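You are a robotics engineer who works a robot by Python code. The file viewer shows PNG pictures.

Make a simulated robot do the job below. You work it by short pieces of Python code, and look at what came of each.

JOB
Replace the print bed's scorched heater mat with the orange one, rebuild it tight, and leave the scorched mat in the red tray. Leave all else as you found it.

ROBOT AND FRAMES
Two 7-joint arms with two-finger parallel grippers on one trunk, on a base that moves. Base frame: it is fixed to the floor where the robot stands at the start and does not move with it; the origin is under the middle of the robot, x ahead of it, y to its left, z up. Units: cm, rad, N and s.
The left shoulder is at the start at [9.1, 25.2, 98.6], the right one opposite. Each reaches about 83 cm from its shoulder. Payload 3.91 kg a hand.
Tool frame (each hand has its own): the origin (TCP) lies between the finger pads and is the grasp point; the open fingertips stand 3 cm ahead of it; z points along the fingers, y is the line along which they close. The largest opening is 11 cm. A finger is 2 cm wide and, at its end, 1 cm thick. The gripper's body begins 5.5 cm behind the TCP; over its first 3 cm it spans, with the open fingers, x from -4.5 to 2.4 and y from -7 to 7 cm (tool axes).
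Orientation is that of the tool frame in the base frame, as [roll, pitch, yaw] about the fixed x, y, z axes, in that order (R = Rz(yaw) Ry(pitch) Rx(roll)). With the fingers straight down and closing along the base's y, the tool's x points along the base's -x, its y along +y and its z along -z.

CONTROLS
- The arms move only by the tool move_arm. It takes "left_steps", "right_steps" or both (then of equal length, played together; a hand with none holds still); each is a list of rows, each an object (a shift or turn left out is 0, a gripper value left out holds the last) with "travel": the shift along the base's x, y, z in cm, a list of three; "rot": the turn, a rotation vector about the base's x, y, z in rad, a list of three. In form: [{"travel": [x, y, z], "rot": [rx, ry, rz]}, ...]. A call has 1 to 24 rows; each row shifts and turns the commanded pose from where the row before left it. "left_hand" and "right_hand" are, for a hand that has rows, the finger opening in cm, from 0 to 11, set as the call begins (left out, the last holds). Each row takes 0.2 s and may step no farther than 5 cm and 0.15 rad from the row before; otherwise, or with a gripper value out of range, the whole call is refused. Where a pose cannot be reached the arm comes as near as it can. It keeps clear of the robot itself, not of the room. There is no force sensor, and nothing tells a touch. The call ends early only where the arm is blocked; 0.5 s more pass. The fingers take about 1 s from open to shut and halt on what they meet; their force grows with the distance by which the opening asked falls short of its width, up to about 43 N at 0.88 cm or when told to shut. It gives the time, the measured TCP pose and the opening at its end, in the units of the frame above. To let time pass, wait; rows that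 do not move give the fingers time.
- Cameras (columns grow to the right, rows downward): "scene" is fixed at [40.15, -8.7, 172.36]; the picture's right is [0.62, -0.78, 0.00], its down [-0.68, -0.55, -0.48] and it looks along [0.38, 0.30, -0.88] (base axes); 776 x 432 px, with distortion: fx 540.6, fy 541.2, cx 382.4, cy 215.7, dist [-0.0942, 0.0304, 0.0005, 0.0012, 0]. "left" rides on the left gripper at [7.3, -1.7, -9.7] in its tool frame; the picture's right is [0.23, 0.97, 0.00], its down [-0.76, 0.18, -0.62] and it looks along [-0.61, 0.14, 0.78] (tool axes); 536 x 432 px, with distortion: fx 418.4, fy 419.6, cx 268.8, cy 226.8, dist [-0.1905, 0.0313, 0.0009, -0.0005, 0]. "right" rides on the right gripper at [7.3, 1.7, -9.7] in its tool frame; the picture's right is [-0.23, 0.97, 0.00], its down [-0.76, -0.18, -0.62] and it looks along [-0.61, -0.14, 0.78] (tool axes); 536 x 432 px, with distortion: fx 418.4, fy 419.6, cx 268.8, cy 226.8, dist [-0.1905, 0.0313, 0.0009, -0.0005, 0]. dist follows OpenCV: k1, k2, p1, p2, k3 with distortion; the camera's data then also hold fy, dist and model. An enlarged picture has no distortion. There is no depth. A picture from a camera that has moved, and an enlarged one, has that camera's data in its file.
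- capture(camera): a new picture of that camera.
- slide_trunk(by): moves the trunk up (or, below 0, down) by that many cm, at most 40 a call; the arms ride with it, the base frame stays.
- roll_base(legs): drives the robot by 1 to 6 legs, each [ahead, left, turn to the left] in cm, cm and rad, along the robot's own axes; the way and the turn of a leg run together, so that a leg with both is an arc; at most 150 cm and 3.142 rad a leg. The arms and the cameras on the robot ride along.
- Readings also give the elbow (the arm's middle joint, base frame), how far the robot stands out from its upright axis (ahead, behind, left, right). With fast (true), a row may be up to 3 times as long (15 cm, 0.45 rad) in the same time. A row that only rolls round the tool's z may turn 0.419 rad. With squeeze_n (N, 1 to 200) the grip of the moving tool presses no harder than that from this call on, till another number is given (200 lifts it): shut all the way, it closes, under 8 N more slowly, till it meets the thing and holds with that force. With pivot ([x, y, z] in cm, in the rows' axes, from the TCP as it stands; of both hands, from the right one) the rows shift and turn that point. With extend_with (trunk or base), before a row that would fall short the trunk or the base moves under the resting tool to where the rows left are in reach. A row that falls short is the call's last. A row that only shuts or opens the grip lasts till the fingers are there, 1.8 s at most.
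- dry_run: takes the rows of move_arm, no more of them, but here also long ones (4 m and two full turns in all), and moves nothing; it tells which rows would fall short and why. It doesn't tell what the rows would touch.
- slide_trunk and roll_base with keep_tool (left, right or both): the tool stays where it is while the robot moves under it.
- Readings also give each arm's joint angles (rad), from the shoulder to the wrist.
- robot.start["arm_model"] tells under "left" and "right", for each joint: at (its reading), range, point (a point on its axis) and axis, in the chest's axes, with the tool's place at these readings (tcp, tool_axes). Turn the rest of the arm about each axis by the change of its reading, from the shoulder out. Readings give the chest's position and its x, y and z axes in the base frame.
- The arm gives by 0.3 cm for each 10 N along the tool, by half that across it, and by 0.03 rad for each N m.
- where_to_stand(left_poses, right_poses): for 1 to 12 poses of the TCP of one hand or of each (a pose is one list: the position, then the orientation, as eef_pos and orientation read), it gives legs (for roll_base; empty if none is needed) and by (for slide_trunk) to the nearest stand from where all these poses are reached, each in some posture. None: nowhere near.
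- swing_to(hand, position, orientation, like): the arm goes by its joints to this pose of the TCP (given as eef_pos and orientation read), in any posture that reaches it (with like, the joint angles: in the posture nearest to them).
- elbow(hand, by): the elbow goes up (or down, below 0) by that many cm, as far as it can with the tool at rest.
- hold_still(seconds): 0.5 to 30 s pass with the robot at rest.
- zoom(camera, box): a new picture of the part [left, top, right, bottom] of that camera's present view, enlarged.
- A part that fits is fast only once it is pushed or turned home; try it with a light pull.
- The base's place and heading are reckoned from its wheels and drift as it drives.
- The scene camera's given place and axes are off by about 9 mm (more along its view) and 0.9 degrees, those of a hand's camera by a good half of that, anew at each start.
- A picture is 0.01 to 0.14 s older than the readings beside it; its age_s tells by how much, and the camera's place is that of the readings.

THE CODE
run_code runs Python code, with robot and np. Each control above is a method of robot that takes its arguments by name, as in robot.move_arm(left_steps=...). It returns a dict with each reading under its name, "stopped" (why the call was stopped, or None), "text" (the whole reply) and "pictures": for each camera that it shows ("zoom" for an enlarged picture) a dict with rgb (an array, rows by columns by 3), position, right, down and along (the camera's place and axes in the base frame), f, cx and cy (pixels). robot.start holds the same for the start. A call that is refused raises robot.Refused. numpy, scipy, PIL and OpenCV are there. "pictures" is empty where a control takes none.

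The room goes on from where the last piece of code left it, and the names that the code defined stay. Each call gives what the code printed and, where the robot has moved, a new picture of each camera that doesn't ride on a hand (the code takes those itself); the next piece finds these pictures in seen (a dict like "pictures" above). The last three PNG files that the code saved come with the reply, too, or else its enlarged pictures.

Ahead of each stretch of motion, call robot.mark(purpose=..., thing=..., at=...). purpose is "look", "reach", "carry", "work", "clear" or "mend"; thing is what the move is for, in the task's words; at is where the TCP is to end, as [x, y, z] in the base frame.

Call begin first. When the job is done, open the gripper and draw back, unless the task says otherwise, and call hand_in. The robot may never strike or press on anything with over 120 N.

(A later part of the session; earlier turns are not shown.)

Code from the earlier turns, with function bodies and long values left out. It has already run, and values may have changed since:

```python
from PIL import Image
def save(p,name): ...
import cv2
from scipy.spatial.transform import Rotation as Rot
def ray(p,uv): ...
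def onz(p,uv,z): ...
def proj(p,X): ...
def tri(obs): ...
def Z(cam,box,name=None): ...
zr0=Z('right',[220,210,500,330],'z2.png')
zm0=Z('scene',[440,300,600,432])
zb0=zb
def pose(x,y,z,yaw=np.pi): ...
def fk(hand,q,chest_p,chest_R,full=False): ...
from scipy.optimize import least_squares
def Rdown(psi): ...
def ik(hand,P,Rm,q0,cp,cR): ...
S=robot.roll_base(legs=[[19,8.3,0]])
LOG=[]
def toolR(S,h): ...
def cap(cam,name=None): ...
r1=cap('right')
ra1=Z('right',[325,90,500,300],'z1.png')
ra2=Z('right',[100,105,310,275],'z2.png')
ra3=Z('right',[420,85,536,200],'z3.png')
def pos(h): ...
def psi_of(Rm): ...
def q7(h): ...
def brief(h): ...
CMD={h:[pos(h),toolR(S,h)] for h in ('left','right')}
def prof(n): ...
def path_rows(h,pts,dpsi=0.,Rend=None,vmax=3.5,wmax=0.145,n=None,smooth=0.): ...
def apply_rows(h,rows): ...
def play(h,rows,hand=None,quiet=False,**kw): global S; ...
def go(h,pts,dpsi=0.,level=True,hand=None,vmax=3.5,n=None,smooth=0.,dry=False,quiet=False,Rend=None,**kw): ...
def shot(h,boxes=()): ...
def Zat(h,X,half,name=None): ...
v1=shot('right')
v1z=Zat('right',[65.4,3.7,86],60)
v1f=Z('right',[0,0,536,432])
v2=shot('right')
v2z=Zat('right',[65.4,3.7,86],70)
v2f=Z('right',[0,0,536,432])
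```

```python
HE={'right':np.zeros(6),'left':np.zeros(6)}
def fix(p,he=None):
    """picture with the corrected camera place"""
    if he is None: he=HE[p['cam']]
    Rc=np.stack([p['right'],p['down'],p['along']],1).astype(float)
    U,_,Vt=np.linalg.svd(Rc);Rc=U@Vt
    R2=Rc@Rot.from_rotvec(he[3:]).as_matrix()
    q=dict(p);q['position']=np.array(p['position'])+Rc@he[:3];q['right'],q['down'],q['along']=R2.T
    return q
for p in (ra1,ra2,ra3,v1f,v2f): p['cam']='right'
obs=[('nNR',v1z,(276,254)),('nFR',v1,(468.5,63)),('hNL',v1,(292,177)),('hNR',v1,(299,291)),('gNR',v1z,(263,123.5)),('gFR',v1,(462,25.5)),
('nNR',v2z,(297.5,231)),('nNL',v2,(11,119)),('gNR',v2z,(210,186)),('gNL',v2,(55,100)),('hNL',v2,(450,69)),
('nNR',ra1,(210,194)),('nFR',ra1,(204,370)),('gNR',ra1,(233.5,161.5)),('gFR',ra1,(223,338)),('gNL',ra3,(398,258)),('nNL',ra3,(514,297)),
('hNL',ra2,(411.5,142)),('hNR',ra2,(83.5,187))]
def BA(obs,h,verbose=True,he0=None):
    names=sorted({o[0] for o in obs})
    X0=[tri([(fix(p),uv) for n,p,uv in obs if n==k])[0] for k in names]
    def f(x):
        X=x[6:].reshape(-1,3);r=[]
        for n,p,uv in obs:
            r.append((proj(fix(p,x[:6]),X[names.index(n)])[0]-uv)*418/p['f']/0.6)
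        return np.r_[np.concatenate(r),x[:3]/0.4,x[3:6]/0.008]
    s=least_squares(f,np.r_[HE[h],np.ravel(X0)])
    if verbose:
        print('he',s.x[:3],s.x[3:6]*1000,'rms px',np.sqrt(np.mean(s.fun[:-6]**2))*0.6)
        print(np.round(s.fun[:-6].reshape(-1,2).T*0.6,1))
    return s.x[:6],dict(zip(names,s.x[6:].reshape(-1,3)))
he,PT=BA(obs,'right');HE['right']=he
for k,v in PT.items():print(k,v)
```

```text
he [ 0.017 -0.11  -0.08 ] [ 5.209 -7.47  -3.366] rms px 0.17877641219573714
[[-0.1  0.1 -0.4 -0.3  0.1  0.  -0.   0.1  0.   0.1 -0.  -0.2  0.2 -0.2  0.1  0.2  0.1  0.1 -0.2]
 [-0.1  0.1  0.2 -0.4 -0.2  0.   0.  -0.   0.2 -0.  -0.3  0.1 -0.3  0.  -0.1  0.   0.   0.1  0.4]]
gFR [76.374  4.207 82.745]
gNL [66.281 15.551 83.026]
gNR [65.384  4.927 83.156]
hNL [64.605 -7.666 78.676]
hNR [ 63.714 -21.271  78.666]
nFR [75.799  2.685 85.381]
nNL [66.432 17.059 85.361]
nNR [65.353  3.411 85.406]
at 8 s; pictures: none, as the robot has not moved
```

```python
fa=Z('right',[320,105,440,215]);fb=Z('right',[130,140,250,250]);fa['cam']=fb['cam']='right'
Image.fromarray(np.hstack([fa['rgb'],fb['rgb']])).save('z1.png')
Image.fromarray(np.hstack([ra3['rgb'],ra2['rgb']])).save('z2.png')
def tool_ray(p,uv,h,Pt,Rt):
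    o,d=ray(fix(p),uv);return Rt.T@(o-Pt),Rt.T@d
def on_tool_plane(p,uv,h,Pt,Rt,ax,val):
    o,d=tool_ray(p,uv,h,Pt,Rt);return o+d*(val-o[ax])/d[ax]
P_r1,R_r1=np.array([53.07,-3.81,104.78]),Rot.from_euler('xyz',[-3.14,0.001,-3.137]).as_matrix()
for uv in [(68,139),(64,293)]: print(on_tool_plane(ra3,uv,'right',P_r1,R_r1,1,5.485))
for uv in [(64,187),(117,290)]: print(on_tool_plane(ra2,uv,'right',P_r1,R_r1,1,-5.485))
```

```text
[1.197 5.485 2.748]
[-0.508  5.485  2.816]
[ 0.94  -5.485  3.319]
[-0.976 -5.485  3.272]
at 8 s; pictures: z1.png, z2.png
```

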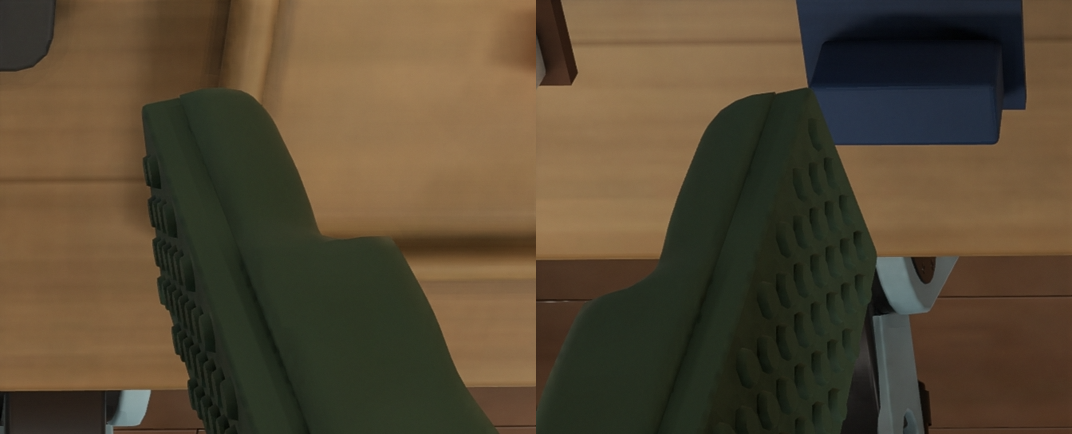

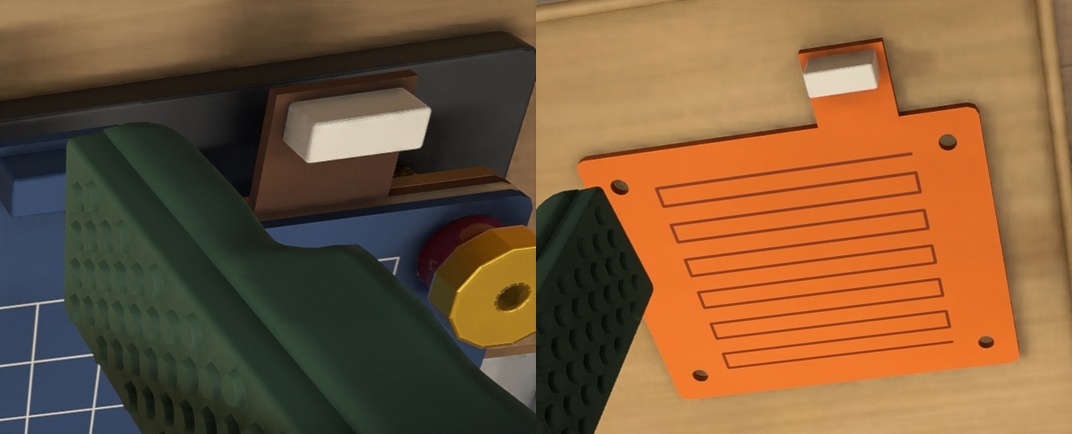

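```python
def tri_rays(rs):
    A=np.zeros((3,3));b=np.zeros(3)
    for o,d in rs:
        M=np.eye(3)-np.outer(d,d);A+=M;b+=M@o
    X=np.linalg.solve(A,b);return X,[round(float(np.linalg.norm(np.cross(X-o,d))),3) for o,d in rs]
Pn,Rn=pos('right'),toolR(S,'right')
def fin(pa,ua,wa,pb,ub,wb,sg):
    o1,d1=tool_ray(pa,ua,'right',P_r1,R_r1);o2,d2=tool_ray(pb,ub,'right',Pn,Rn)
    return tri_rays([(o1-[0,sg*wa/2,0],d1),(o2-[0,sg*wb/2,0],d2)])
print(fin(ra3,(68,139),10.97,fa,(143,106),5.5,1))
print(fin(ra3,(103,128),10.97,fa,(181,96),5.5,1))
print(fin(ra2,(64,187),10.97,fb,(272,88),5.5,-1))
print(fin(ra2,(117,290),10.97,fb,(340,255),5.5,-1))
f2=fix(v2z)
c=PT['nNR']
for uv in [(214,215),(381,212),(275,148),(321,148),(277,307),(319,307)]:
    X=onz(f2,uv,c[2]);print(X-c,np.linalg.norm(X-c),np.degrees(np.arctan2(*(X-c)[1::-1])))
# nut side: bottom edge of the flat
X=onz(f2,(298,147),c[2])
for dz in (0.8,1.0,1.2,1.4): print(dz,proj(f2,X-[0,0,dz]))
print('hole r',onz(f2,(273,231),c[2])-c,onz(f2,(322,231),c[2])-c)
print('stud top',tri([(fix(v1z),(276,244)),(f2,(298,217))]))
```

```text
(array([0.75 , 0.309, 3.8  ]), [0.065, 0.065])
(array([0.758, 0.667, 3.844]), [0.057, 0.057])
(array([1.055, 0.064, 3.234]), [0.066, 0.066])
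(array([-0.775,  0.123,  3.089]), [0.071, 0.071])
[0.381 1.306 0.   ] 1.3608986419564981 73.7204400886612
[ 0.198 -1.352  0.   ] 1.366815056302329 -81.68037170126514
[1.356 0.241 0.   ] 1.3767894305831179 10.074337700511467
[ 1.293 -0.466  0.   ] 1.3748872168562454 -19.816121184914767
[-1.289  0.444  0.   ] 1.3631544199321355 161.00653041537564
[-1.35  -0.259  0.   ] 1.3748983051461607 -169.15801495204096
0.8 [[297.429 130.007]]
1.0 [[297.292 125.93 ]]
1.2 [[297.157 121.918]]
1.4 [[297.024 117.97 ]]
hole r [0.035 0.391 0.   ] [-0.034 -0.395  0.   ]
stud top (array([65.365,  3.396, 84.848]), [0.002, 0.002])
at 8 s; pictures: none, as the robot has not moved
```

```python
fo=[(ra3,(68,139),0,1,0),(ra2,(64,187),0,-1,0),(ra2,(117,290),0,-1,1),(ra3,(64,293),0,1,1),(fa,(143,106),1,1,0),(fb,(272,88),1,-1,0),(fb,(340,255),1,-1,1)]
W=[10.97,5.5];PR=[(P_r1,R_r1),(Pn,Rn)]
def ff(x):
    r=[]
    for p,uv,k,sg,c in fo:
        X=np.array([x[c],x[2]+sg*(W[k]/2+x[3]),x[4+k]])
        r.append((proj(fix(p),PR[k][0]+PR[k][1]@X)[0]-uv)*418/p['f'])
    return np.concatenate(r)
s=least_squares(ff,[1,-1,0,0,3,3]);print(s.x,s.fun)
# nominal mount as the pictures give it
for p,(P_,R_) in ((ra3,PR[0]),(fa,PR[1])):
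    print(R_.T@(p['position']-P_),R_.T@p['along'],R_.T@p['right'])
```

```text
[ 0.778 -1.144  0.059  0.224  3.653  3.882] [ 0.303 -0.862  0.49  -0.163  0.301 -1.731  0.871  2.488 -0.857  0.296 -0.085  0.783 -1.088 -1.001]
[ 7.203  1.688 -9.65 ] [-0.606 -0.141  0.783] [-0.227  0.974  0.   ]
[ 7.4    1.779 -9.715] [-0.607 -0.142  0.782] [-0.228  0.974  0.001]
at 8 s; pictures: none, as the robot has not moved
```

```python
def mount(h):
    sg=1 if h=='right' else -1
    al=np.array([-0.6065,-0.1418*sg,0.7823]);al/=np.linalg.norm(al)
    rt=np.array([-0.2277*sg,0.9737,0]);rt-=al*(rt@al);rt/=np.linalg.norm(rt)
    return np.array([7.3,1.7*sg,-9.7]),np.stack([rt,np.cross(al,rt),al],1)
def tcp_of(p):
    t,M=mount(p['cam']);Rc=np.stack([p['right'],p['down'],p['along']],1).astype(float)
    U,_,Vt=np.linalg.svd(Rc);Rt=U@Vt@M.T
    return np.array(p['position'])-Rt@t,Rt
for p in (r1,v1,v2):
    P_,R_=tcp_of(p);print(P_,psi_of(R_),R_[:2,2],'| read',p['tcp'],psi_of(p['R']),p['R'][:2,2])
print(CMD['right'][0],psi_of(CMD['right'][1]))
cp=np.array(S['chest position']);cR=np.array(S['chest axes']).T
print(fk('right',S['right_joint angles'],cp,cR))
PR=[tcp_of(ra3),tcp_of(fa)]
s=least_squares(ff,[1,-1,0,0,3,3]);print(s.x,s.fun)
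for i in range(3):
    p=cap('right');print(p['position'],p['along'])
print(S['text'])
```

```text
[ 53.16   -3.817 104.723] -3.136161838802841 [ 0.    -0.002] | read [ 53.07  -3.81 104.78] -3.137 [ 0.001 -0.002]
[64.606  2.999 98.597] 1.6492977620456382 [-0.001 -0.002] | read [64.44  2.98 98.56] 1.648 [-0.003  0.002]
[65.395  3.641 94.52 ] 0.1432183502193688 [-0.002 -0.005] | read [65.29  3.7  94.5 ] 0.143 [-0.001 -0.006]
[65.3  3.6 94.5] 0.14618530717958605
(array([65.215,  3.551, 94.559]), array([[ 0.99 ,  0.142, -0.   ],
       [ 0.142, -0.99 , -0.006],
       [-0.001,  0.006, -1.   ]]))
[ 1.031 -0.823  0.096  0.077  3.246  3.212] [-0.095 -0.755  0.119  0.197 -0.185 -1.788  0.54   2.129 -0.2   -0.04   0.274  0.609 -0.484 -0.497]
[ 72.88   3.05 104.21] [-0.622  0.05  -0.781]
[ 72.88   3.05 104.21] [-0.622  0.05  -0.781]
[ 72.88   3.05 104.21] [-0.622  0.05  -0.781]
clock: 7.6
left_eef_pos: [62.4, 36.54, 104.63]
left_orientation: [-3.141, 0.0, -3.137]
left_width: 11.0
left_joint angles: [2.702, 0.949, -1.398, 1.862, 2.049, -2.014, 1.051]
left_elbow: [46.67, 58.7, 109.43]
right_eef_pos: [65.29, 3.7, 94.5]
right_orientation: [3.136, 0.002, 0.143]
right_width: 5.5
right_joint angles: [2.695, 0.36, -1.695, 1.758, -1.117, 1.548, 1.223]
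right_elbow: [56.41, -25.43, 113.14]
right joints allow a turn about the tool's z of: [1.92, -4.363]
trunk travel left (down, up): [-24.5, 27.0]
robot x, y, heading: [18.56, 8.27, 0.002]
stands out: [56.9, 32.2, 57.7, 40.2]
chest position: [25.95, 8.16, 99.62]
chest axes: [[0.8029, 0.0023, -0.5961], [-0.0028, 1.0, 0.0], [0.5961, 0.0017, 0.8029]]
at 8 s; pictures: none, as the robot has not moved
```

```python
t_,M_=mount('right')
HE['right'][:3]+=M_.T@np.array([0,0,-0.2])
for k in PT: PT[k]=PT[k]+[0,0,0.2]
def toolcam(p):
    """the picture with its camera place given in the tool frame (free of reading noise)"""
    t,M=mount(p['cam']);q=dict(p);q['position']=t;q['right'],q['down'],q['along']=M.T
    return fix(q)
print(onz(toolcam(v2z),(297.5,231),94.5-85.6))
dp=np.radians(-64.7)-psi_of(CMD['right'][1])
go('right',[[65.32,3.42,90],[65.32,3.42,87.15]],dpsi=dp,hand=4.2)
v3=shot('right');v3z=Zat('right',PT['nNR'],100)
Image.fromarray(np.hstack([v3['rgb'],v3z['rgb'][:432]])).save('z1.png')
```

```text
[-0.045  0.18   8.9  ]
right p=[65.22  3.36 87.07] psi=-1.128 tilt=(-0.0037,-0.0029) w=4.2 q=[ 2.665  0.353 -1.868  1.843 -1.18   1.347  2.513] stop=None t=10.0 | err [-0.1  -0.06 -0.08] [-0.003  0.004  0.001]
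at 10 s; pictures: scene, z1.png
```

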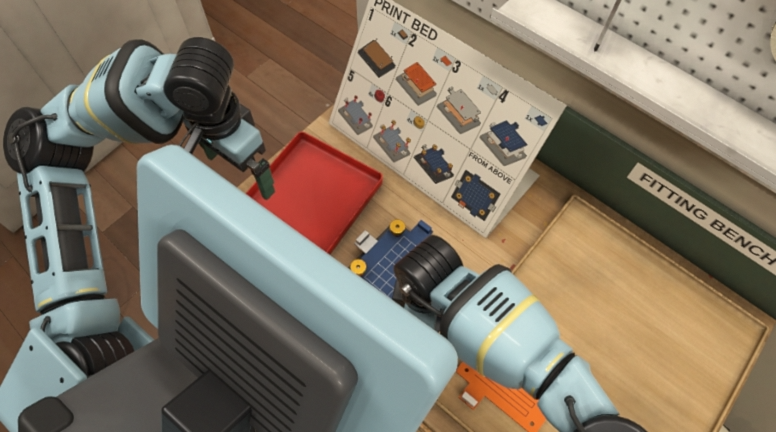

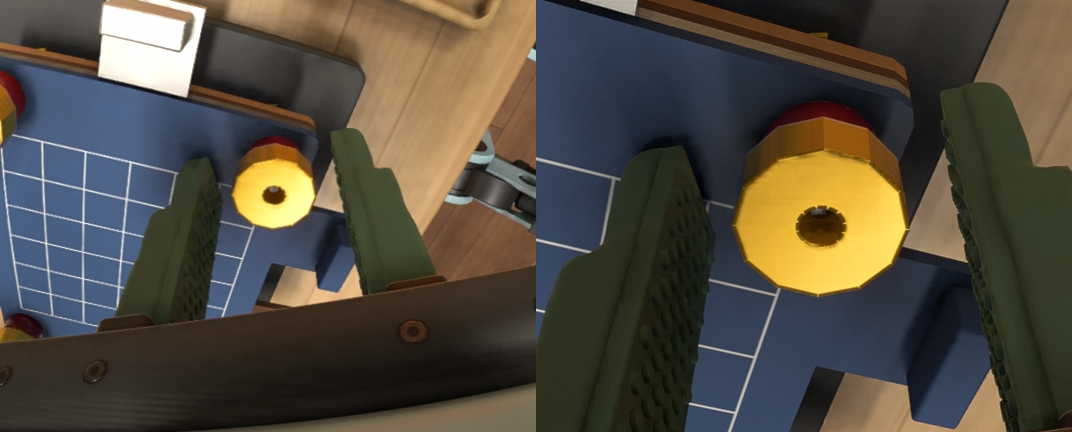

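```python
from scipy.ndimage import map_coordinates, gaussian_filter
def edge_fit(p,model,x0,ranges=(12,6,3,2),prior=None,minstr=4.,sm=0.8):
    """model(x)->(N,3) points and (N,3) tangents; pulls x till the points lie on the picture's edges"""
    im=gaussian_filter(p['rgb'].astype(float),(sm,sm,0));H,Wd=im.shape[:2];x=np.array(x0,float)
    for rg in ranges:
        X,T=model(x);uv=proj(p,X);t=proj(p,X+1e-3*T)-uv;t/=np.linalg.norm(t,axis=1)[:,None];nn=np.stack([-t[:,1],t[:,0]],1)
        ss=np.arange(-rg-.5,rg+.51,0.5)
        pr=0
        for a in (-1.5,0,1.5):
            g=uv[:,None,:]+ss[None,:,None]*nn[:,None,:]+a*t[:,None,:]
            pr=pr+np.stack([map_coordinates(im[...,c],[g[...,1],g[...,0]],order=1,mode='nearest') for c in range(3)],-1)/3
        gr=np.linalg.norm(pr[:,2:]-pr[:,:-2],axis=-1);sm_=ss[1:-1]
        k=np.argmax(gr*np.exp(-0.5*(sm_/(1.2*rg))**2),1);st=gr[np.arange(len(k)),k]
        kk=np.clip(k,1,len(sm_)-2);a_,b_,c_=[gr[np.arange(len(k)),kk+j] for j in (-1,0,1)]
        den=a_-2*b_+c_;off=np.where(den<-1e-6,0.5*(a_-c_)/np.minimum(den,-1e-6),0).clip(-1,1)
        tg=uv+(sm_[kk]+0.5*off)[:,None]*nn
        ok=(st>minstr)&(uv[:,0]>3)&(uv[:,0]<Wd-4)&(uv[:,1]>3)&(uv[:,1]<H-4)&(k==kk)
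        def f(y):
            r=np.sum((proj(p,model(y)[0])-tg)*nn,1)[ok]
            return r if prior is None else np.r_[r,prior(y)]
        s=least_squares(f,x,loss='soft_l1' if rg>3 else 'cauchy',f_scale=max(0.6,rg/5));x=s.x
    r=s.fun[:ok.sum()]
    return x,dict(n=int(ok.sum()),N=len(ok),med=round(float(np.median(np.abs(r))),2),inl=round(float(np.mean(np.abs(r)<1)),2))
NR_=1.375
def nut_model(x,R=None,hole=False):
    R=NR_ if R is None else R
    a=x[3]+np.arange(13)*np.pi/6;V=np.stack([np.cos(a),np.sin(a),0*a],1)*R
    t=np.linspace(.15,.85,6)[None,:,None]
    X=(V[:-1,None]*(1-t)+V[1:,None]*t).reshape(-1,3)+x[:3];T=np.repeat(V[1:]-V[:-1],6,0)
    return X,T
def draw(p,Xs,name=None,col=(0,255,0)):
    im=np.ascontiguousarray(p['rgb'].copy())
    for u,v in proj(p,Xs):
        if abs(u)<5e3 and abs(v)<5e3: cv2.circle(im,(int(round(u*8)),int(round(v*8))),8,col,-1,cv2.LINE_AA,3)
    if name: Image.fromarray(im).save(name)
    return im
def yellow_center(p,guess):
    hsv=cv2.cvtColor(p['rgb'],cv2.COLOR_RGB2HSV)
    m=((hsv[...,0]>=15)&(hsv[...,0]<=32)&(hsv[...,1]>150)&(hsv[...,2]>110)).astype(np.uint8)
    return m
def fit_nut(p,X0,ang=None,ranges=(14,7,3,2)):
    best=None
    for a in ([0,np.pi/18,np.pi/9] if ang is None else [ang]):
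        x,q=edge_fit(p,nut_model,np.r_[X0,a],ranges,prior=lambda y:[(y[2]-X0[2])/1.0])
        sc_=q['inl']*q['n']
        if best is None or sc_>best[2]: best=(x,q,sc_)
    x=best[0];x[3]=(x[3]+np.pi/12)%(np.pi/6)-np.pi/12
    return x,best[1]
ims=[]
for p,zt in ((v1z,98.5),(v2z,94.5),(v3z,87.15)):
    tc=toolcam(p);P_,R_=tcp_of(p)
    x,q=fit_nut(tc,R_.T@(PT['nNR']-P_));print(x,np.degrees(x[3]),q,'expected z',zt-85.6,'world',P_+R_@x[:3]);ims.append(draw(tc,nut_model(x)[0]))
Image.fromarray(np.hstack(ims)).save('z1.png')
```

```text
[ 0.314  0.777 13.212 -0.108] -6.212531093149452 {'n': 72, 'N': 72, 'med': 0.3, 'inl': 0.92} expected z 12.900000000000006 world [65.339  3.345 85.383]
[-0.032  0.177  8.839 -0.036] -2.0866885377537705 {'n': 72, 'N': 72, 'med': 0.25, 'inl': 0.83} expected z 8.900000000000006 world [65.373  3.415 85.682]
[-0.237  0.015  1.757  0.254] 14.580241384247632 {'n': 72, 'N': 72, 'med': 0.12, 'inl': 0.92} expected z 1.5500000000000114 world [65.146  3.61  85.234]
at 10 s; pictures: z1.png
```

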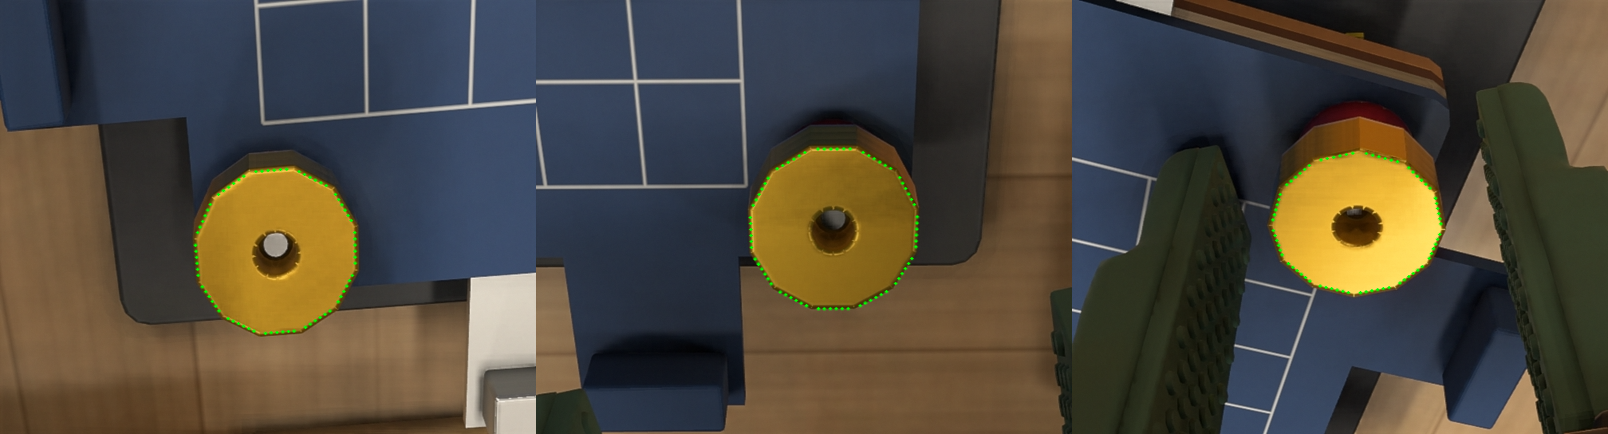

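```python
def grip(h,w,quiet=False,**kw):
    return play(h,[{'travel':[0,0,0],'rot':[0,0,0]}],hand=w,quiet=quiet,**kw)
def spin(h,ang,dz=0.,hand=None,wmax=0.40,quiet=False,**kw):
    """turn about the base z by ang (tool straight down), rising by dz"""
    n=int(np.ceil(abs(ang)/wmax))+1
    t=np.diff(np.r_[0,prof(n)])
    rows=[{'travel':[0,0,float(dz*k)],'rot':[0,0,float(ang*k)]} for k in t]
    return play(h,rows,hand,quiet,**kw)
robot.mark(purpose='work',thing='near right nut: unscrew',at=[65.32,3.42,87.15])
grip('right',0)
v4=shot('right');v4z=Zat('right',PT['nNR'],100)
spin('right',np.pi/2)
v5=shot('right');v5z=Zat('right',PT['nNR'],100)
Image.fromarray(np.hstack([v4['rgb'],v5['rgb']])).save('z1.png')
Image.fromarray(np.hstack([v4z['rgb'],v5z['rgb']])).save('z2.png')
for p in (v4z,v5z):
    print(fit_nut(toolcam(p),np.array([-0.2,0,1.7]),0.26,ranges=(8,4,2)))
```

```text
right p=[65.24  3.37 87.08] psi=-1.128 tilt=(-0.0028,-0.0024) w=2.59 q=[ 2.665  0.353 -1.868  1.845 -1.182  1.346  2.515] stop=None t=10.5 | err [-0.08 -0.05 -0.07] [-0.002  0.003  0.001]
right p=[65.27  3.47 87.07] psi=0.445 tilt=(0.0015,-0.0032) w=2.59 q=[ 2.529  0.379 -1.714  1.845 -1.29   1.473  0.986] stop=None t=11.9 | err [-0.05  0.05 -0.08] [-0.003 -0.002  0.003]
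(array([-0.239,  0.041,  1.773,  0.252]), {'n': 71, 'N': 72, 'med': 0.12, 'inl': 0.9})
(array([0.037, 0.104, 1.329, 0.245]), {'n': 65, 'N': 72, 'med': 0.27, 'inl': 0.78})
at 12 s; pictures: scene, z1.png, z2.png
```

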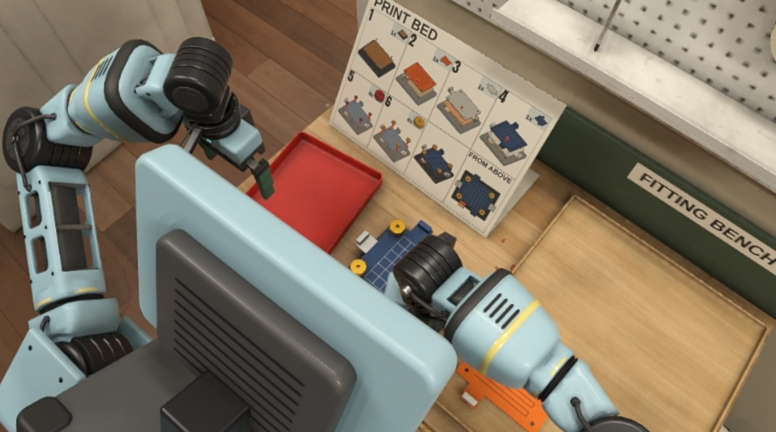

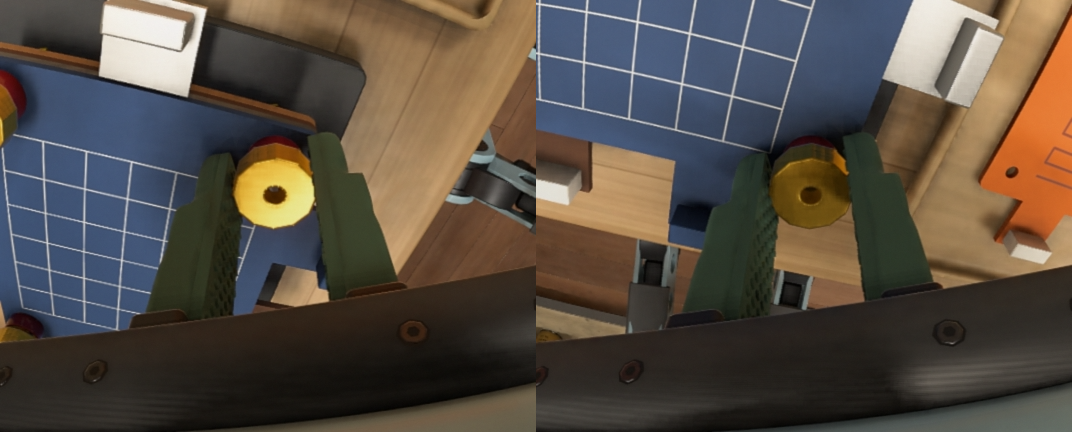

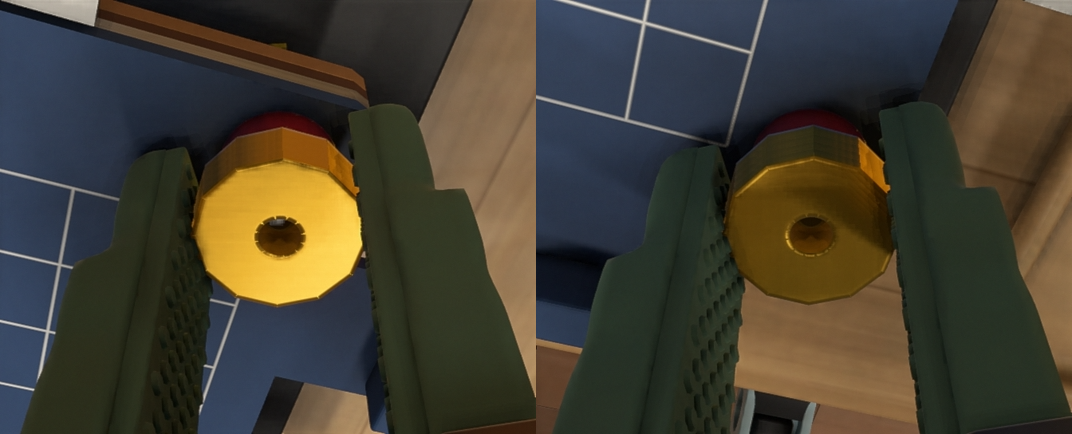

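```python
def grid_pts(sx,sy):
    X=[];T=[]
    u=np.array([(c+f)-3 for c in range(6) for f in (.25,.5,.75)])
    for i in range(-3,4):
        for a in u:
            X.append([i*sx,a*sy,0]);T.append([0,1,0]);X.append([a*sx,i*sy,0]);T.append([1,0,0])
    return np.array(X),np.array(T,float)
def ridge_find(p,X,T,rg):
    im=p['rgb'].astype(float);H,Wd=im.shape[:2]
    uv=proj(p,X);t=proj(p,X+1e-3*T)-uv;t/=np.linalg.norm(t,axis=1)[:,None];nn=np.stack([-t[:,1],t[:,0]],1)
    hw=max(3,int(round(3*p['f']/418)));ss=np.arange(-rg-hw,rg+hw+.01,0.5)
    pr=0
    for a in (-1.5,0,1.5):
        g=uv[:,None,:]+ss[None,:,None]*nn[:,None,:]+a*t[:,None,:]
        pr=pr+np.stack([map_coordinates(im[...,c],[g[...,1],g[...,0]],order=1,mode='constant') for c in range(3)],-1)/3
    ok=np.zeros(len(X),bool);tg=uv.copy()
    dep=(X-p['position'])@p['along']
    for i in range(len(X)):
        if dep[i]<3 or not(4<uv[i,0]<Wd-5 and 4<uv[i,1]<H-5): continue
        if 'dist' in p and np.linalg.norm(np.cross(X[i]-p['position'],p['along']))/dep[i]>1.05: continue
        r=pr[i,:,0];k=2*hw+np.argmax(r[2*hw:-2*hw]);a,b=pr[i,k-2*hw],pr[i,k+2*hw]
        if not(a[2]>a[0]*1.25+3 and b[2]>b[0]*1.25+3 and a[2]>a[1]*1.1 and b[2]>b[1]*1.1): continue
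        bg=max(a[0],b[0])
        if r[k]<bg*1.4+12: continue
        w=np.clip(r[k-2*hw:k+2*hw+1]-(bg+.3*(r[k]-bg)),0,None)
        tg[i]=uv[i]+nn[i]*(w@ss[k-2*hw:k+2*hw+1])/w.sum();ok[i]=True
    return ok,tg,nn
def T6(x): return np.array(x[:3]),Rot.from_rotvec(x[3:6]).as_matrix()
GS=[1.8,1.8]
def fit_grid(p,P0,R0,ranges=(10,5,2),tiltw=0.,fs=None):
    X,T=grid_pts(*GS);x=np.zeros(6)
    def pose(x): return P0+x[:3],R0@Rot.from_rotvec(x[3:6]).as_matrix()
    for rg in ranges:
        P_,R_=pose(x);ok,tg,nn=ridge_find(p,X@R_.T+P_,T@R_.T,rg)
        if ok.sum()<12: return None
        def f(y):
            P_,R_=pose(y);return np.r_[np.sum((proj(p,X[ok]@R_.T+P_)-tg[ok])*nn[ok],1),y[3:5]*(tiltw+5),y[:3]*.05]
        s=least_squares(f,x,loss='soft_l1',f_scale=0.4);x=s.x
    P_,R_=pose(x)
    return dict(P=P_,R=R_,n=int(ok.sum()),med=float(np.median(np.abs(s.fun[:-5]))),ok=ok,tg=tg,nn=nn)
Rz=lambda a:Rot.from_rotvec([0,0,a]).as_matrix()
gyaw=np.arctan2(*(PT['gFR']-PT['gNR'])[1::-1]);gyaw=np.radians(-4.4)
GC=np.r_[((PT['gFR']+PT['gNL'])/2)[:2],83.2];print(GC)
views=[r1,v1,v2,v3,v4,v5];G=[]
for p in views:
    g=fit_grid(fix(p),GC,Rz(gyaw),ranges=(5,3,2) if p is r1 else (10,5,2));G.append(g)
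    print(g['P'],Rot.from_matrix(g['R']).as_rotvec(),g['n'],g['med'])
Image.fromarray(np.hstack([draw(fix(p),grid_pts(*GS)[0][g['ok']]@g['R'].T+g['P']) for p,g in zip(views[2:5],G[2:5])])).save('z1.png')
```

```text
[71.328  9.879 83.2  ]
[71.725 10.094 82.45 ] [-0.006 -0.005 -0.078] 111 0.09666123282526905
[71.127  9.84  82.942] [ 0.004 -0.005 -0.073] 39 0.059185772304128435
[71.098  9.925 82.916] [ 0.003  0.004 -0.083] 113 0.10223438123892632
[71.001 10.054 82.996] [-0.001 -0.004 -0.08 ] 150 0.1085913021809666
[71.076 10.139 83.192] [ 0.002 -0.002 -0.079] 159 0.12076955195013135
[70.889  9.928 83.09 ] [ 0.     0.004 -0.067] 83 0.1300221173889398
at 12 s; pictures: z1.png
```

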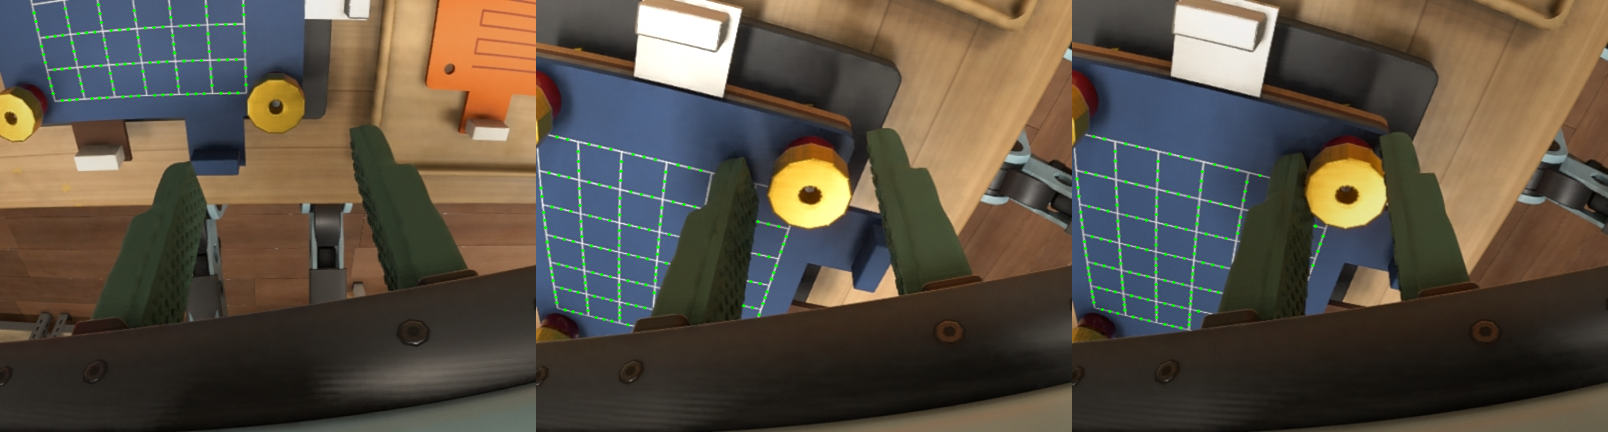

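```python
def mean_pose(lst):
    return np.mean([a for a,b in lst],0),Rot.from_matrix([b for a,b in lst]).mean().as_matrix()
def best_pose(p):
    return mean_pose([tcp_of(p),(p['tcp'],p['R'])])
def placed(p,P_,R_,he=None):
    t,M=mount(p['cam']);q=dict(p);q['position']=P_+R_@t;q['right'],q['down'],q['along']=(R_@M).T
    return fix(q,he)
def calib(views,G,h,he_prior,GP0,fixs=False):
    nv=len(views);base=[best_pose(p) for p in views]
    def un(x): return x[:6],x[6:9],Rot.from_rotvec(x[9:12]).as_matrix(),x[12:14],x[14:].reshape(nv,6)
    def f(x):
        he,P_,R_,s,d=un(x);X=grid_pts(1,1)[0]*np.r_[s,1];r=[]
        for p,g,b,dd in zip(views,G,base,d):
            q=placed(p,b[0]+dd[:3],Rot.from_rotvec(dd[3:]).as_matrix()@b[1],he)
            e=np.sum((proj(q,X[g['ok']]@R_.T+P_)-g['tg'][g['ok']])*g['nn'][g['ok']],1)/0.25
            r.append(np.tanh(e/2)*2)
        M=mount(h)[1]
        return np.r_[np.concatenate(r),(d/np.array([.06]*3+[.0025]*3)).ravel(),he[:3]/.4,he[3:]/.008,(M@(he[:3]-he_prior[:3]))[2]/.01,(s-GS)/(1e-4 if fixs else .1)]
    x0=np.r_[HE[h],GP0,GS,np.zeros(6*nv)]
    # start each view at its own grid fit
    for i,(p,g,b) in enumerate(zip(views,G,base)):
        Pc,Rc=tcp_of(p);Rg=Rot.from_rotvec(GP0[3:]).as_matrix()
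        A=Rg@g['R'].T;Pn_=GP0[:3]+A@(Pc-g['P']);Rn_=A@Rc
        x0[14+6*i:20+6*i]=np.r_[Pn_-b[0],Rot.from_matrix(Rn_@b[1].T).as_rotvec()]
    s=least_squares(f,x0,x_scale='jac');he,P_,R_,sp,d=un(s.x)
    C=np.linalg.inv(s.jac.T@s.jac);sd=np.sqrt(np.diag(C))
    print('he(tool)',mount(h)[1]@he[:3],he[3:]*1e3,'+-',sd[:3],sd[3:6]*1e3);print('grid',s.x[6:12],'+-',sd[6:12],'s',sp,sd[12:14])
    poses=[(b[0]+dd[:3],Rot.from_rotvec(dd[3:]).as_matrix()@b[1]) for b,dd in zip(base,d)]
    return he,s.x[6:12],sp,poses
HE0=HE['right'].copy();print(mount('right')[1]@HE0[:3],HE0[3:]*1e3)
he,GP,sp,poses=calib(views,G,'right',HE0,np.r_[71.1,9.95,83.1,0,0,-0.078])
for P_,R_ in poses: print(P_,round(psi_of(R_),4),R_[:2,2])
```

```text
[ 0.129  0.047 -0.195] [ 5.209 -7.47  -3.366]
he(tool) [ 0.097 -0.095 -0.195] [ 6.21  -2.438 -3.952] +- [0.061 0.045 0.037] [1.617 3.424 4.44 ]
grid [70.934  9.842 83.382 -0.001 -0.    -0.074] +- [0.062 0.062 0.086 0.002 0.002 0.005] s [1.76  1.758] [0.008 0.008]
[ 53.059  -3.835 104.777] -3.1364 [-0.    -0.001]
[64.577  2.989 98.473] 1.6472 [-0.003 -0.001]
[65.278  3.64  94.509] 0.1492 [-0.001 -0.006]
[65.286  3.415 87.105] -1.1267 [-0.004 -0.002]
[65.303  3.432 87.116] -1.1286 [-0.002 -0.001]
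[65.296  3.494 87.142] 0.4401 [ 0.001 -0.003]
at 12 s; pictures: none, as the robot has not moved
```

```python
HE['right']=he;GS[:]=[1.76,1.76]
def bedpose(): return GP[:3],Rot.from_rotvec(GP[3:]).as_matrix()
def tool_from_grid(p,ranges=(10,5,2),guess=None):
    """true tool pose from the grid seen in p"""
    P_,R_=best_pose(p) if guess is None else guess
    Pg,Rg=bedpose()
    g=fit_grid(toolcam(p),R_.T@(Pg-P_),R_.T@Rg,ranges)
    if g is None: return None,None,None
    Rt=Rg@g['R'].T;return Pg-Rt@g['P'],Rt,g
spin('right',np.radians(210),dz=0.1)
v6=shot('right');v6z=Zat('right',PT['nNR'],100)
for p in (v3,v4,v5,v6):
    P_,R_,g=tool_from_grid(p);print(P_,psi_of(R_),R_[:2,2],g['n'],g['med'])
print(fit_nut(toolcam(v6z),np.array([-0.2,0,1.7]),0.26,ranges=(8,4,2)))
Image.fromarray(np.hstack([v6['rgb'],v6z['rgb'][:432]])).save('z1.png')
```

```text
right p=[65.32  3.43 87.21] psi=-2.175 tilt=(-0.0041,0.0004) w=2.51 q=[ 2.314  0.384 -1.473  1.843 -1.433  1.677 -2.634] stop=None t=14.7 | err [ 0.    0.01 -0.04] [0.    0.004 0.001]
[65.291  3.407 87.101] -1.1262769539130215 [-0.005 -0.001] 150 0.10856464607579877
[65.305  3.425 87.111] -1.128274903907096 [-0.002 -0.   ] 159 0.12069366875994997
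[65.285  3.484 87.138] 0.4390613547999496 [ 0.004 -0.002] 83 0.12975589070078983
[65.243  3.451 87.216] -2.1796343773315314 [ 0.002 -0.002] 37 0.056016352360766186
(array([-0.11 ,  0.008,  1.541,  0.165]), {'n': 65, 'N': 72, 'med': 0.33, 'inl': 0.82})
at 15 s; pictures: scene, z1.png
```

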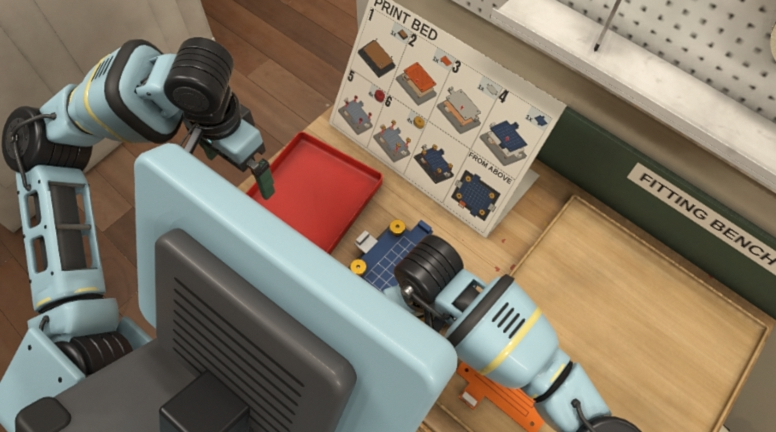

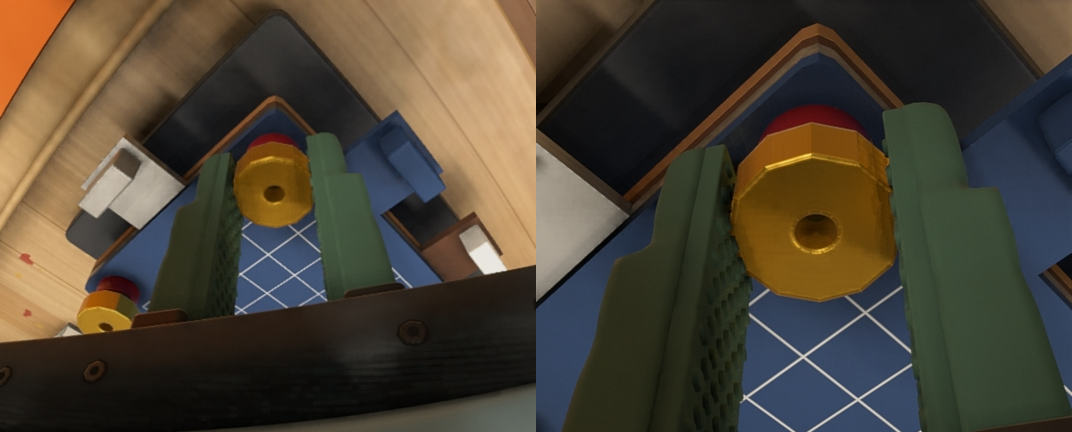

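```python
print([l for l in S['text'].split('\n') if 'allow' in l])
grip('right',3.8)
v7=shot('right');v7z=Zat('right',PT['nNR'],100)
spin('right',-np.radians(300))
print([l for l in S['text'].split('\n') if 'allow' in l])
v8=shot('right');v8z=Zat('right',PT['nNR'],100)
def hole_model(x,r=0.39):
    a=np.linspace(0,2*np.pi,24,endpoint=False);return np.stack([np.cos(a),np.sin(a),0*a],1)*r+x[:3],np.stack([-np.sin(a),np.cos(a),0*a],1)
for p,pz in ((v3,v3z),(v4,v4z),(v5,v5z),(v6,v6z),(v7,v7z),(v8,v8z)):
    P_,R_,g=tool_from_grid(p)
    x,q=fit_nut(toolcam(pz),np.array([-0.15,0,1.6]),None,ranges=(8,4,2))
    q_=placed(pz,P_,R_);uv=proj(toolcam(pz),x[:3])[0]
    print(P_,x,q,'nut at z85.6:',onz(q_,uv,85.6))
Image.fromarray(np.hstack([v3z['rgb'],v8z['rgb']])).save('z1.png')
```

```text
["right joints allow a turn about the tool's z of: [5.934, -0.349]"]
right p=[65.32  3.42 87.2 ] psi=-2.175 tilt=(-0.0041,0.0004) w=3.83 q=[ 2.314  0.384 -1.473  1.843 -1.433  1.677 -2.634] stop=None t=15.2 | err [ 0.    0.   -0.05] [0.    0.004 0.001]
right p=[65.31  3.47 87.46] psi=-1.135 tilt=(0.0005,0.0003) w=3.83 q=[ 2.656  0.353 -1.861  1.845 -1.192  1.349  2.524] stop=None t=18.7 | err [-0.01  0.05  0.21] [ 0.    -0.001 -0.006]
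["right joints allow a turn about the tool's z of: [0.698, -5.585]"]
[65.291  3.407 87.101] [-0.277 -0.057  1.772  0.253] {'n': 72, 'N': 72, 'med': 0.09, 'inl': 0.92} nut at z85.6: [65.258  3.503 85.6  ]
[65.305  3.425 87.111] [-0.278 -0.031  1.786  0.25 ] {'n': 71, 'N': 72, 'med': 0.12, 'inl': 0.9} nut at z85.6: [65.253  3.509 85.6  ]
[65.285  3.484 87.138] [-0.002  0.035  1.343  0.235] {'n': 66, 'N': 72, 'med': 0.33, 'inl': 0.8} nut at z85.6: [65.176  3.419 85.6  ]
[65.243  3.451 87.216] [-0.117  0.003  1.55   0.164] {'n': 65, 'N': 72, 'med': 0.35, 'inl': 0.88} nut at z85.6: [65.344  3.577 85.6  ]
[65.272  3.421 87.23 ] [0.088 0.042 1.274 0.167] {'n': 65, 'N': 72, 'med': 0.23, 'inl': 0.8} nut at z85.6: [65.355  3.535 85.6  ]
[65.304  3.475 87.277] [-0.223  0.001  1.862  0.17 ] {'n': 72, 'N': 72, 'med': 0.17, 'inl': 0.92} nut at z85.6: [65.238  3.557 85.6  ]
at 19 s; pictures: scene, z1.png
```

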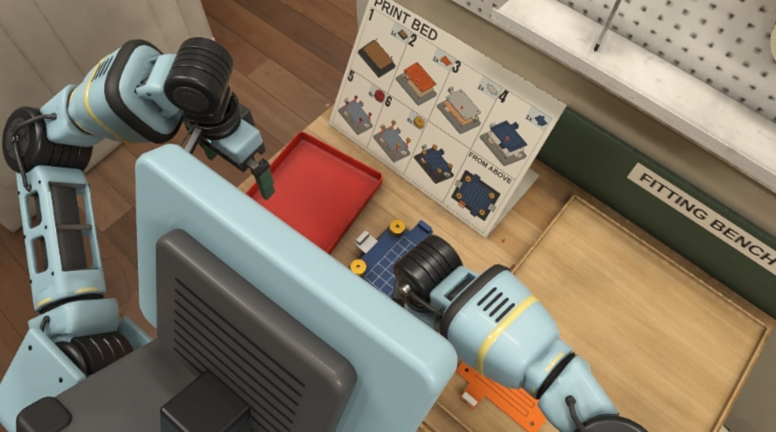

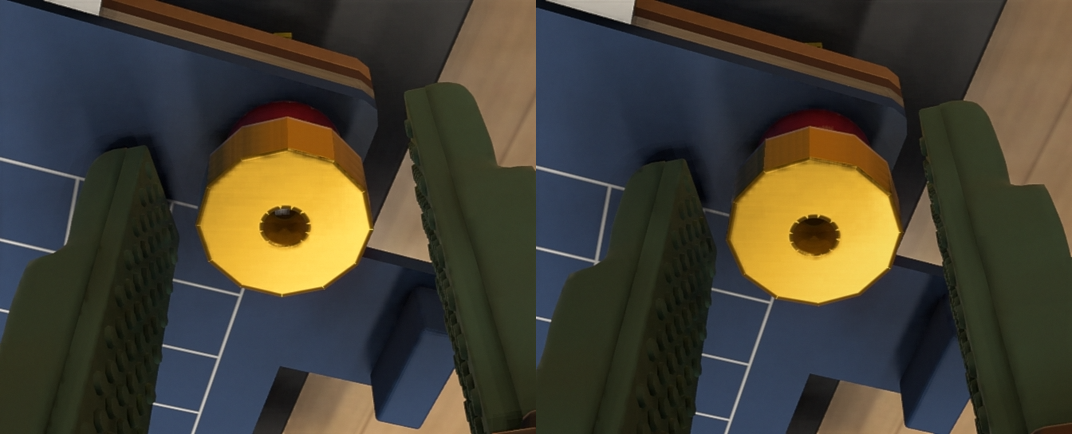

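```python
NUT={'NR':np.array([65.28,3.49,85.6])}
def nut_state(h,key,name=None,pr=True,zin=1.6):
    p=shot(h);pz=Zat(h,pos(h)+[0,0,-1.6],100)
    P_,R_,g=tool_from_grid(p,guess=(CMD[h][0],CMD[h][1]))
    x,q=fit_nut(toolcam(pz),np.array([-0.15,0,zin]),None,ranges=(10,5,2))
    uv=proj(toolcam(pz),x[:3])[0]
    out=dict(p=p,pz=pz,P=P_,R=R_,x=x,uv=uv)
    if P_ is not None:
        o,d=ray(placed(pz,P_,R_),uv);c=NUT[key]
        t=((c-o)[:2]@d[:2])/(d[:2]@d[:2]);X=o+t*d;out['top']=X[2];out['side']=X[:2]-c[:2]
        if pr: print(f"  tool {P_} lag {P_-CMD[h][0]} n={g['n']} | nut top {X[2]:.3f} side {X[:2]-c[:2]} ang {np.degrees(x[3]):.1f} inhand {onz(toolcam(pz),uv,1.6)[:2]} w={S[h+'_width']} inl={q['inl']}")
    if name: Image.fromarray(np.hstack([p['rgb'],pz['rgb'][:432]])).save(name)
    return out
grip('right',0)
a=nut_state('right','NR')
spin('right',5.40,dz=0.35)
b=nut_state('right','NR','z1.png')
```

```text
right p=[65.27  3.46 87.45] psi=-1.135 tilt=(0.0005,0.0003) w=2.68 q=[ 2.655  0.353 -1.861  1.845 -1.19   1.351  2.525] stop=None t=19.2 | err [-0.05  0.04  0.2 ] [ 0.    -0.001 -0.006]
  tool [65.271  3.489 87.252] lag [-0.049  0.069  0.002] n=160 | nut top 85.718 side [-0.024 -0.005] ang 9.4 inhand [-0.044  0.006] w=2.68 inl=0.92
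right p=[65.23  3.44 87.34] psi=-2.012 tilt=(-0.0014,0.0007) w=2.68 q=[ 2.306  0.382 -1.454  1.845 -1.438  1.693 -2.793] stop=None t=22.6 | err [-0.09  0.02 -0.26] [0.001 0.001 0.   ]
  tool [65.282  3.446 87.332] lag [-0.038  0.026 -0.268] n=48 | nut top 85.820 side [ 0.005 -0.004] ang 9.8 inhand [-0.088  0.002] w=2.68 inl=0.82
at 23 s; pictures: scene, z1.png
```

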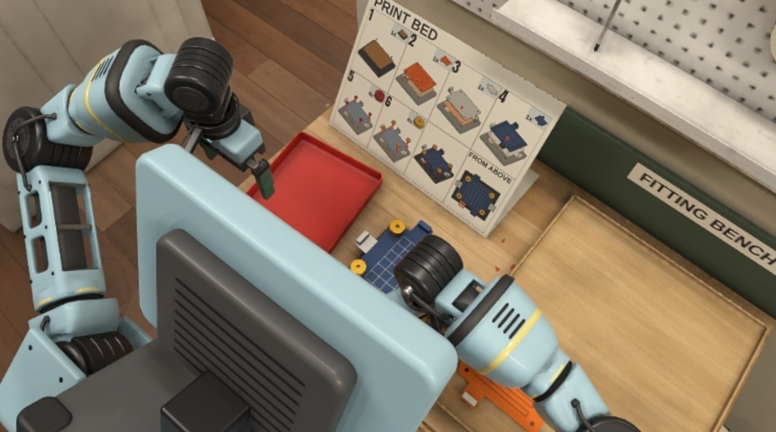

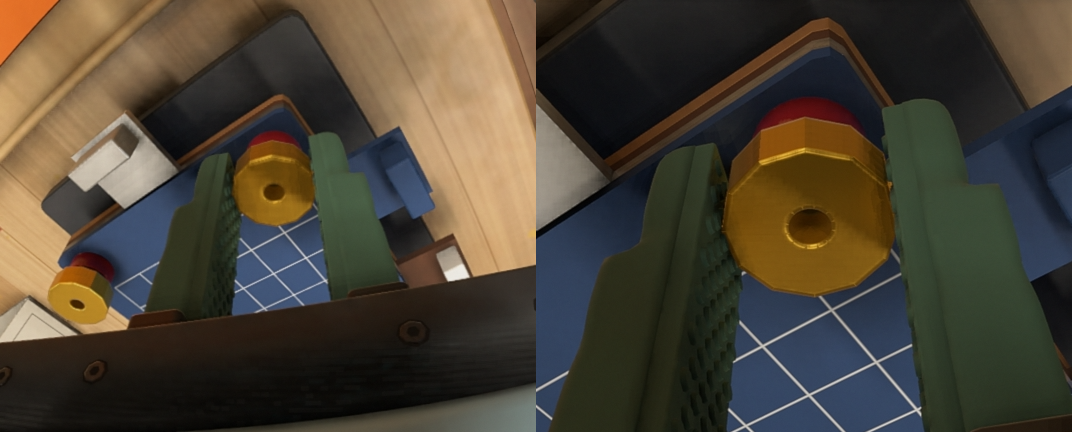

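```python
def rewind(h,ang,dxyz,hand=None,quiet=True):
    n=int(np.ceil(abs(ang)/0.40))+1;t=np.diff(np.r_[0,prof(n)])
    rows=[{'travel':[float(v*k) for v in dxyz],'rot':[0,0,float(ang*k)]} for k in t]
    return play(h,rows,hand,quiet)
def align_turn(st,want):
    """the turn about base z nearest to want that brings the pads onto the nut's flats"""
    base=np.pi/12-st['x'][3]   # psi change that makes the tool-frame angle 15 deg
    return base+np.round((want-base)/(np.pi/6))*np.pi/6
def unscrew_stroke(h,key,st):
    grip(h,3.7,quiet=True)
    a=align_turn(st,-(2.72-q7(h))/0.984)
    rewind(h,a,[0,0,st['top']+1.5-CMD[h][0][2]])
    grip(h,0,quiet=True)
    ang=(q7(h)+2.78)/0.984
    spin(h,ang,dz=0.35,quiet=True)
    print(f'stroke: back {a:.2f} turn {ang:.2f} q7 {q7(h):.2f} read lag {pos(h)[2]-CMD[h][0][2]:.2f}')
    st=nut_state(h,key,'z1.png');st['ang']=ang
    return st
turned={'NR':5.15+5.40}
st=b
for i in range(2):
    st=unscrew_stroke('right','NR',st);turned['NR']+=st['ang']
    if st['P'][2]-CMD['right'][0][2]>-0.12: print('free');break
```

```text
stroke: back -5.67 turn 5.65 q7 -2.77 read lag -0.16
  tool [65.286  3.457 87.369] lag [-0.034  0.037 -0.301] n=45 | nut top 85.911 side [ 0.006 -0.005] ang 9.0 inhand [-0.108 -0.006] w=2.53 inl=0.86
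stroke: back -5.65 turn 5.65 q7 -2.78 read lag -0.39
  tool [65.244  3.38  87.339] lag [-0.076 -0.04  -0.422] n=43 | nut top 85.999 side [ 0.009 -0.007] ang -8.0 inhand [-0.282 -0.03 ] w=2.5 inl=0.86
at 40 s; pictures: scene, z1.png
```

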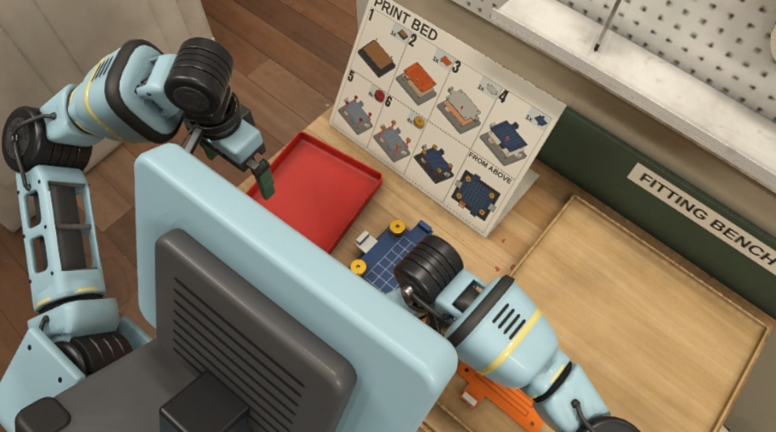

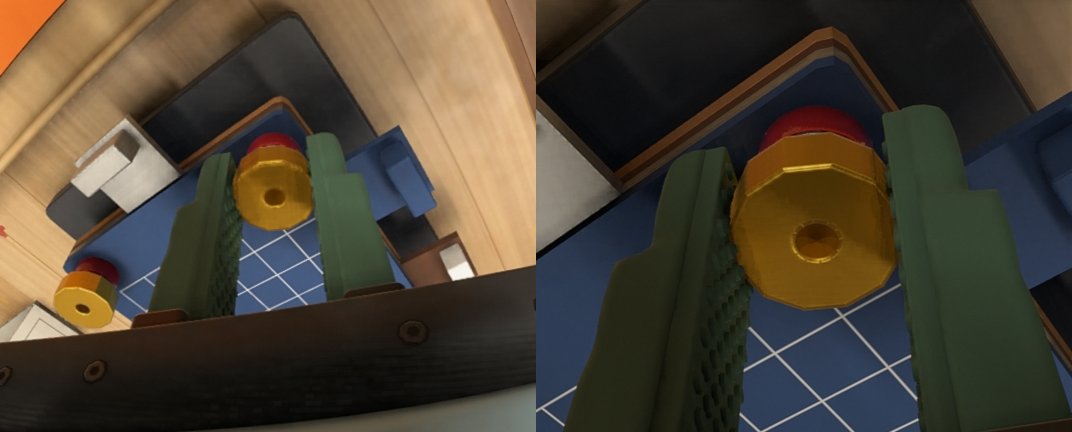

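```python
for h,p,R_,w,c,Rc in LOG[-14:]: print(p,round(psi_of(R_),3),w,'cmd',c,round(psi_of(Rc),3),'d',p-c)
print(S['text'])
```

```text
[65.27  3.47 87.07] 0.445 2.59 cmd [65.32  3.42 87.15] 0.442 d [-0.05  0.05 -0.08]
[65.32  3.43 87.21] -2.175 2.51 cmd [65.32  3.42 87.25] -2.176 d [ 0.    0.01 -0.04]
[65.32  3.42 87.2 ] -2.175 3.83 cmd [65.32  3.42 87.25] -2.176 d [ 0.    0.   -0.05]
[65.31  3.47 87.46] -1.135 3.83 cmd [65.32  3.42 87.25] -1.129 d [-0.01  0.05  0.21]
[65.27  3.46 87.45] -1.135 2.68 cmd [65.32  3.42 87.25] -1.129 d [-0.05  0.04  0.2 ]
[65.23  3.44 87.34] -2.012 2.68 cmd [65.32  3.42 87.6 ] -2.012 d [-0.09  0.02 -0.26]
[65.3   3.47 87.61] -2.01 3.65 cmd [65.32  3.42 87.6 ] -2.012 d [-0.02  0.05  0.01]
[65.18  3.4  87.34] -1.402 3.65 cmd [65.32  3.42 87.32] -1.398 d [-0.14 -0.02  0.02]
[65.15  3.39 87.31] -1.402 2.59 cmd [65.32  3.42 87.32] -1.398 d [-0.17 -0.03 -0.01]
[65.21  3.58 87.51] -2.032 2.53 cmd [65.32  3.42 87.67] -2.029 d [-0.11  0.16 -0.16]
[65.19  3.37 87.72] -2.03 3.71 cmd [65.32  3.42 87.67] -2.029 d [-0.13 -0.05  0.05]
[65.22  3.43 87.42] -1.4 3.71 cmd [65.32   3.42  87.411] -1.401 d [-0.1    0.01   0.009]
[65.24  3.41 87.42] -1.4 2.58 cmd [65.32   3.42  87.411] -1.401 d [-0.08  -0.01   0.009]
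[65.2   3.33 87.37] -2.024 2.5 cmd [65.32   3.42  87.761] -2.029 d [-0.12  -0.09  -0.391]
clock: 39.6
left_eef_pos: [62.4, 36.52, 104.63]
left_orientation: [-3.141, 0.0, -3.137]
left_width: 11.0
left_joint angles: [2.691, 0.953, -1.403, 1.871, 2.044, -2.004, 1.049]
left_elbow: [46.1, 58.84, 109.31]
right_eef_pos: [65.2, 3.33, 87.37]
right_orientation: [3.14, -0.001, -2.024]
right_width: 2.5
right_joint angles: [2.295, 0.382, -1.447, 1.845, -1.445, 1.7, -2.779]
right_elbow: [59.61, -26.37, 102.11]
right joints allow a turn about the tool's z of: [5.934, -0.175]
trunk travel left (down, up): [-24.5, 27.0]
robot x, y, heading: [18.56, 8.27, 0.002]
stands out: [52.7, 32.1, 57.8, 40.8]
chest position: [25.97, 8.19, 100.08]
chest axes: [[0.8056, 0.0022, -0.5925], [-0.0027, 1.0, 0.0001], [0.5925, 0.0015, 0.8056]]
at 40 s; pictures: none, as the robot has not moved
```

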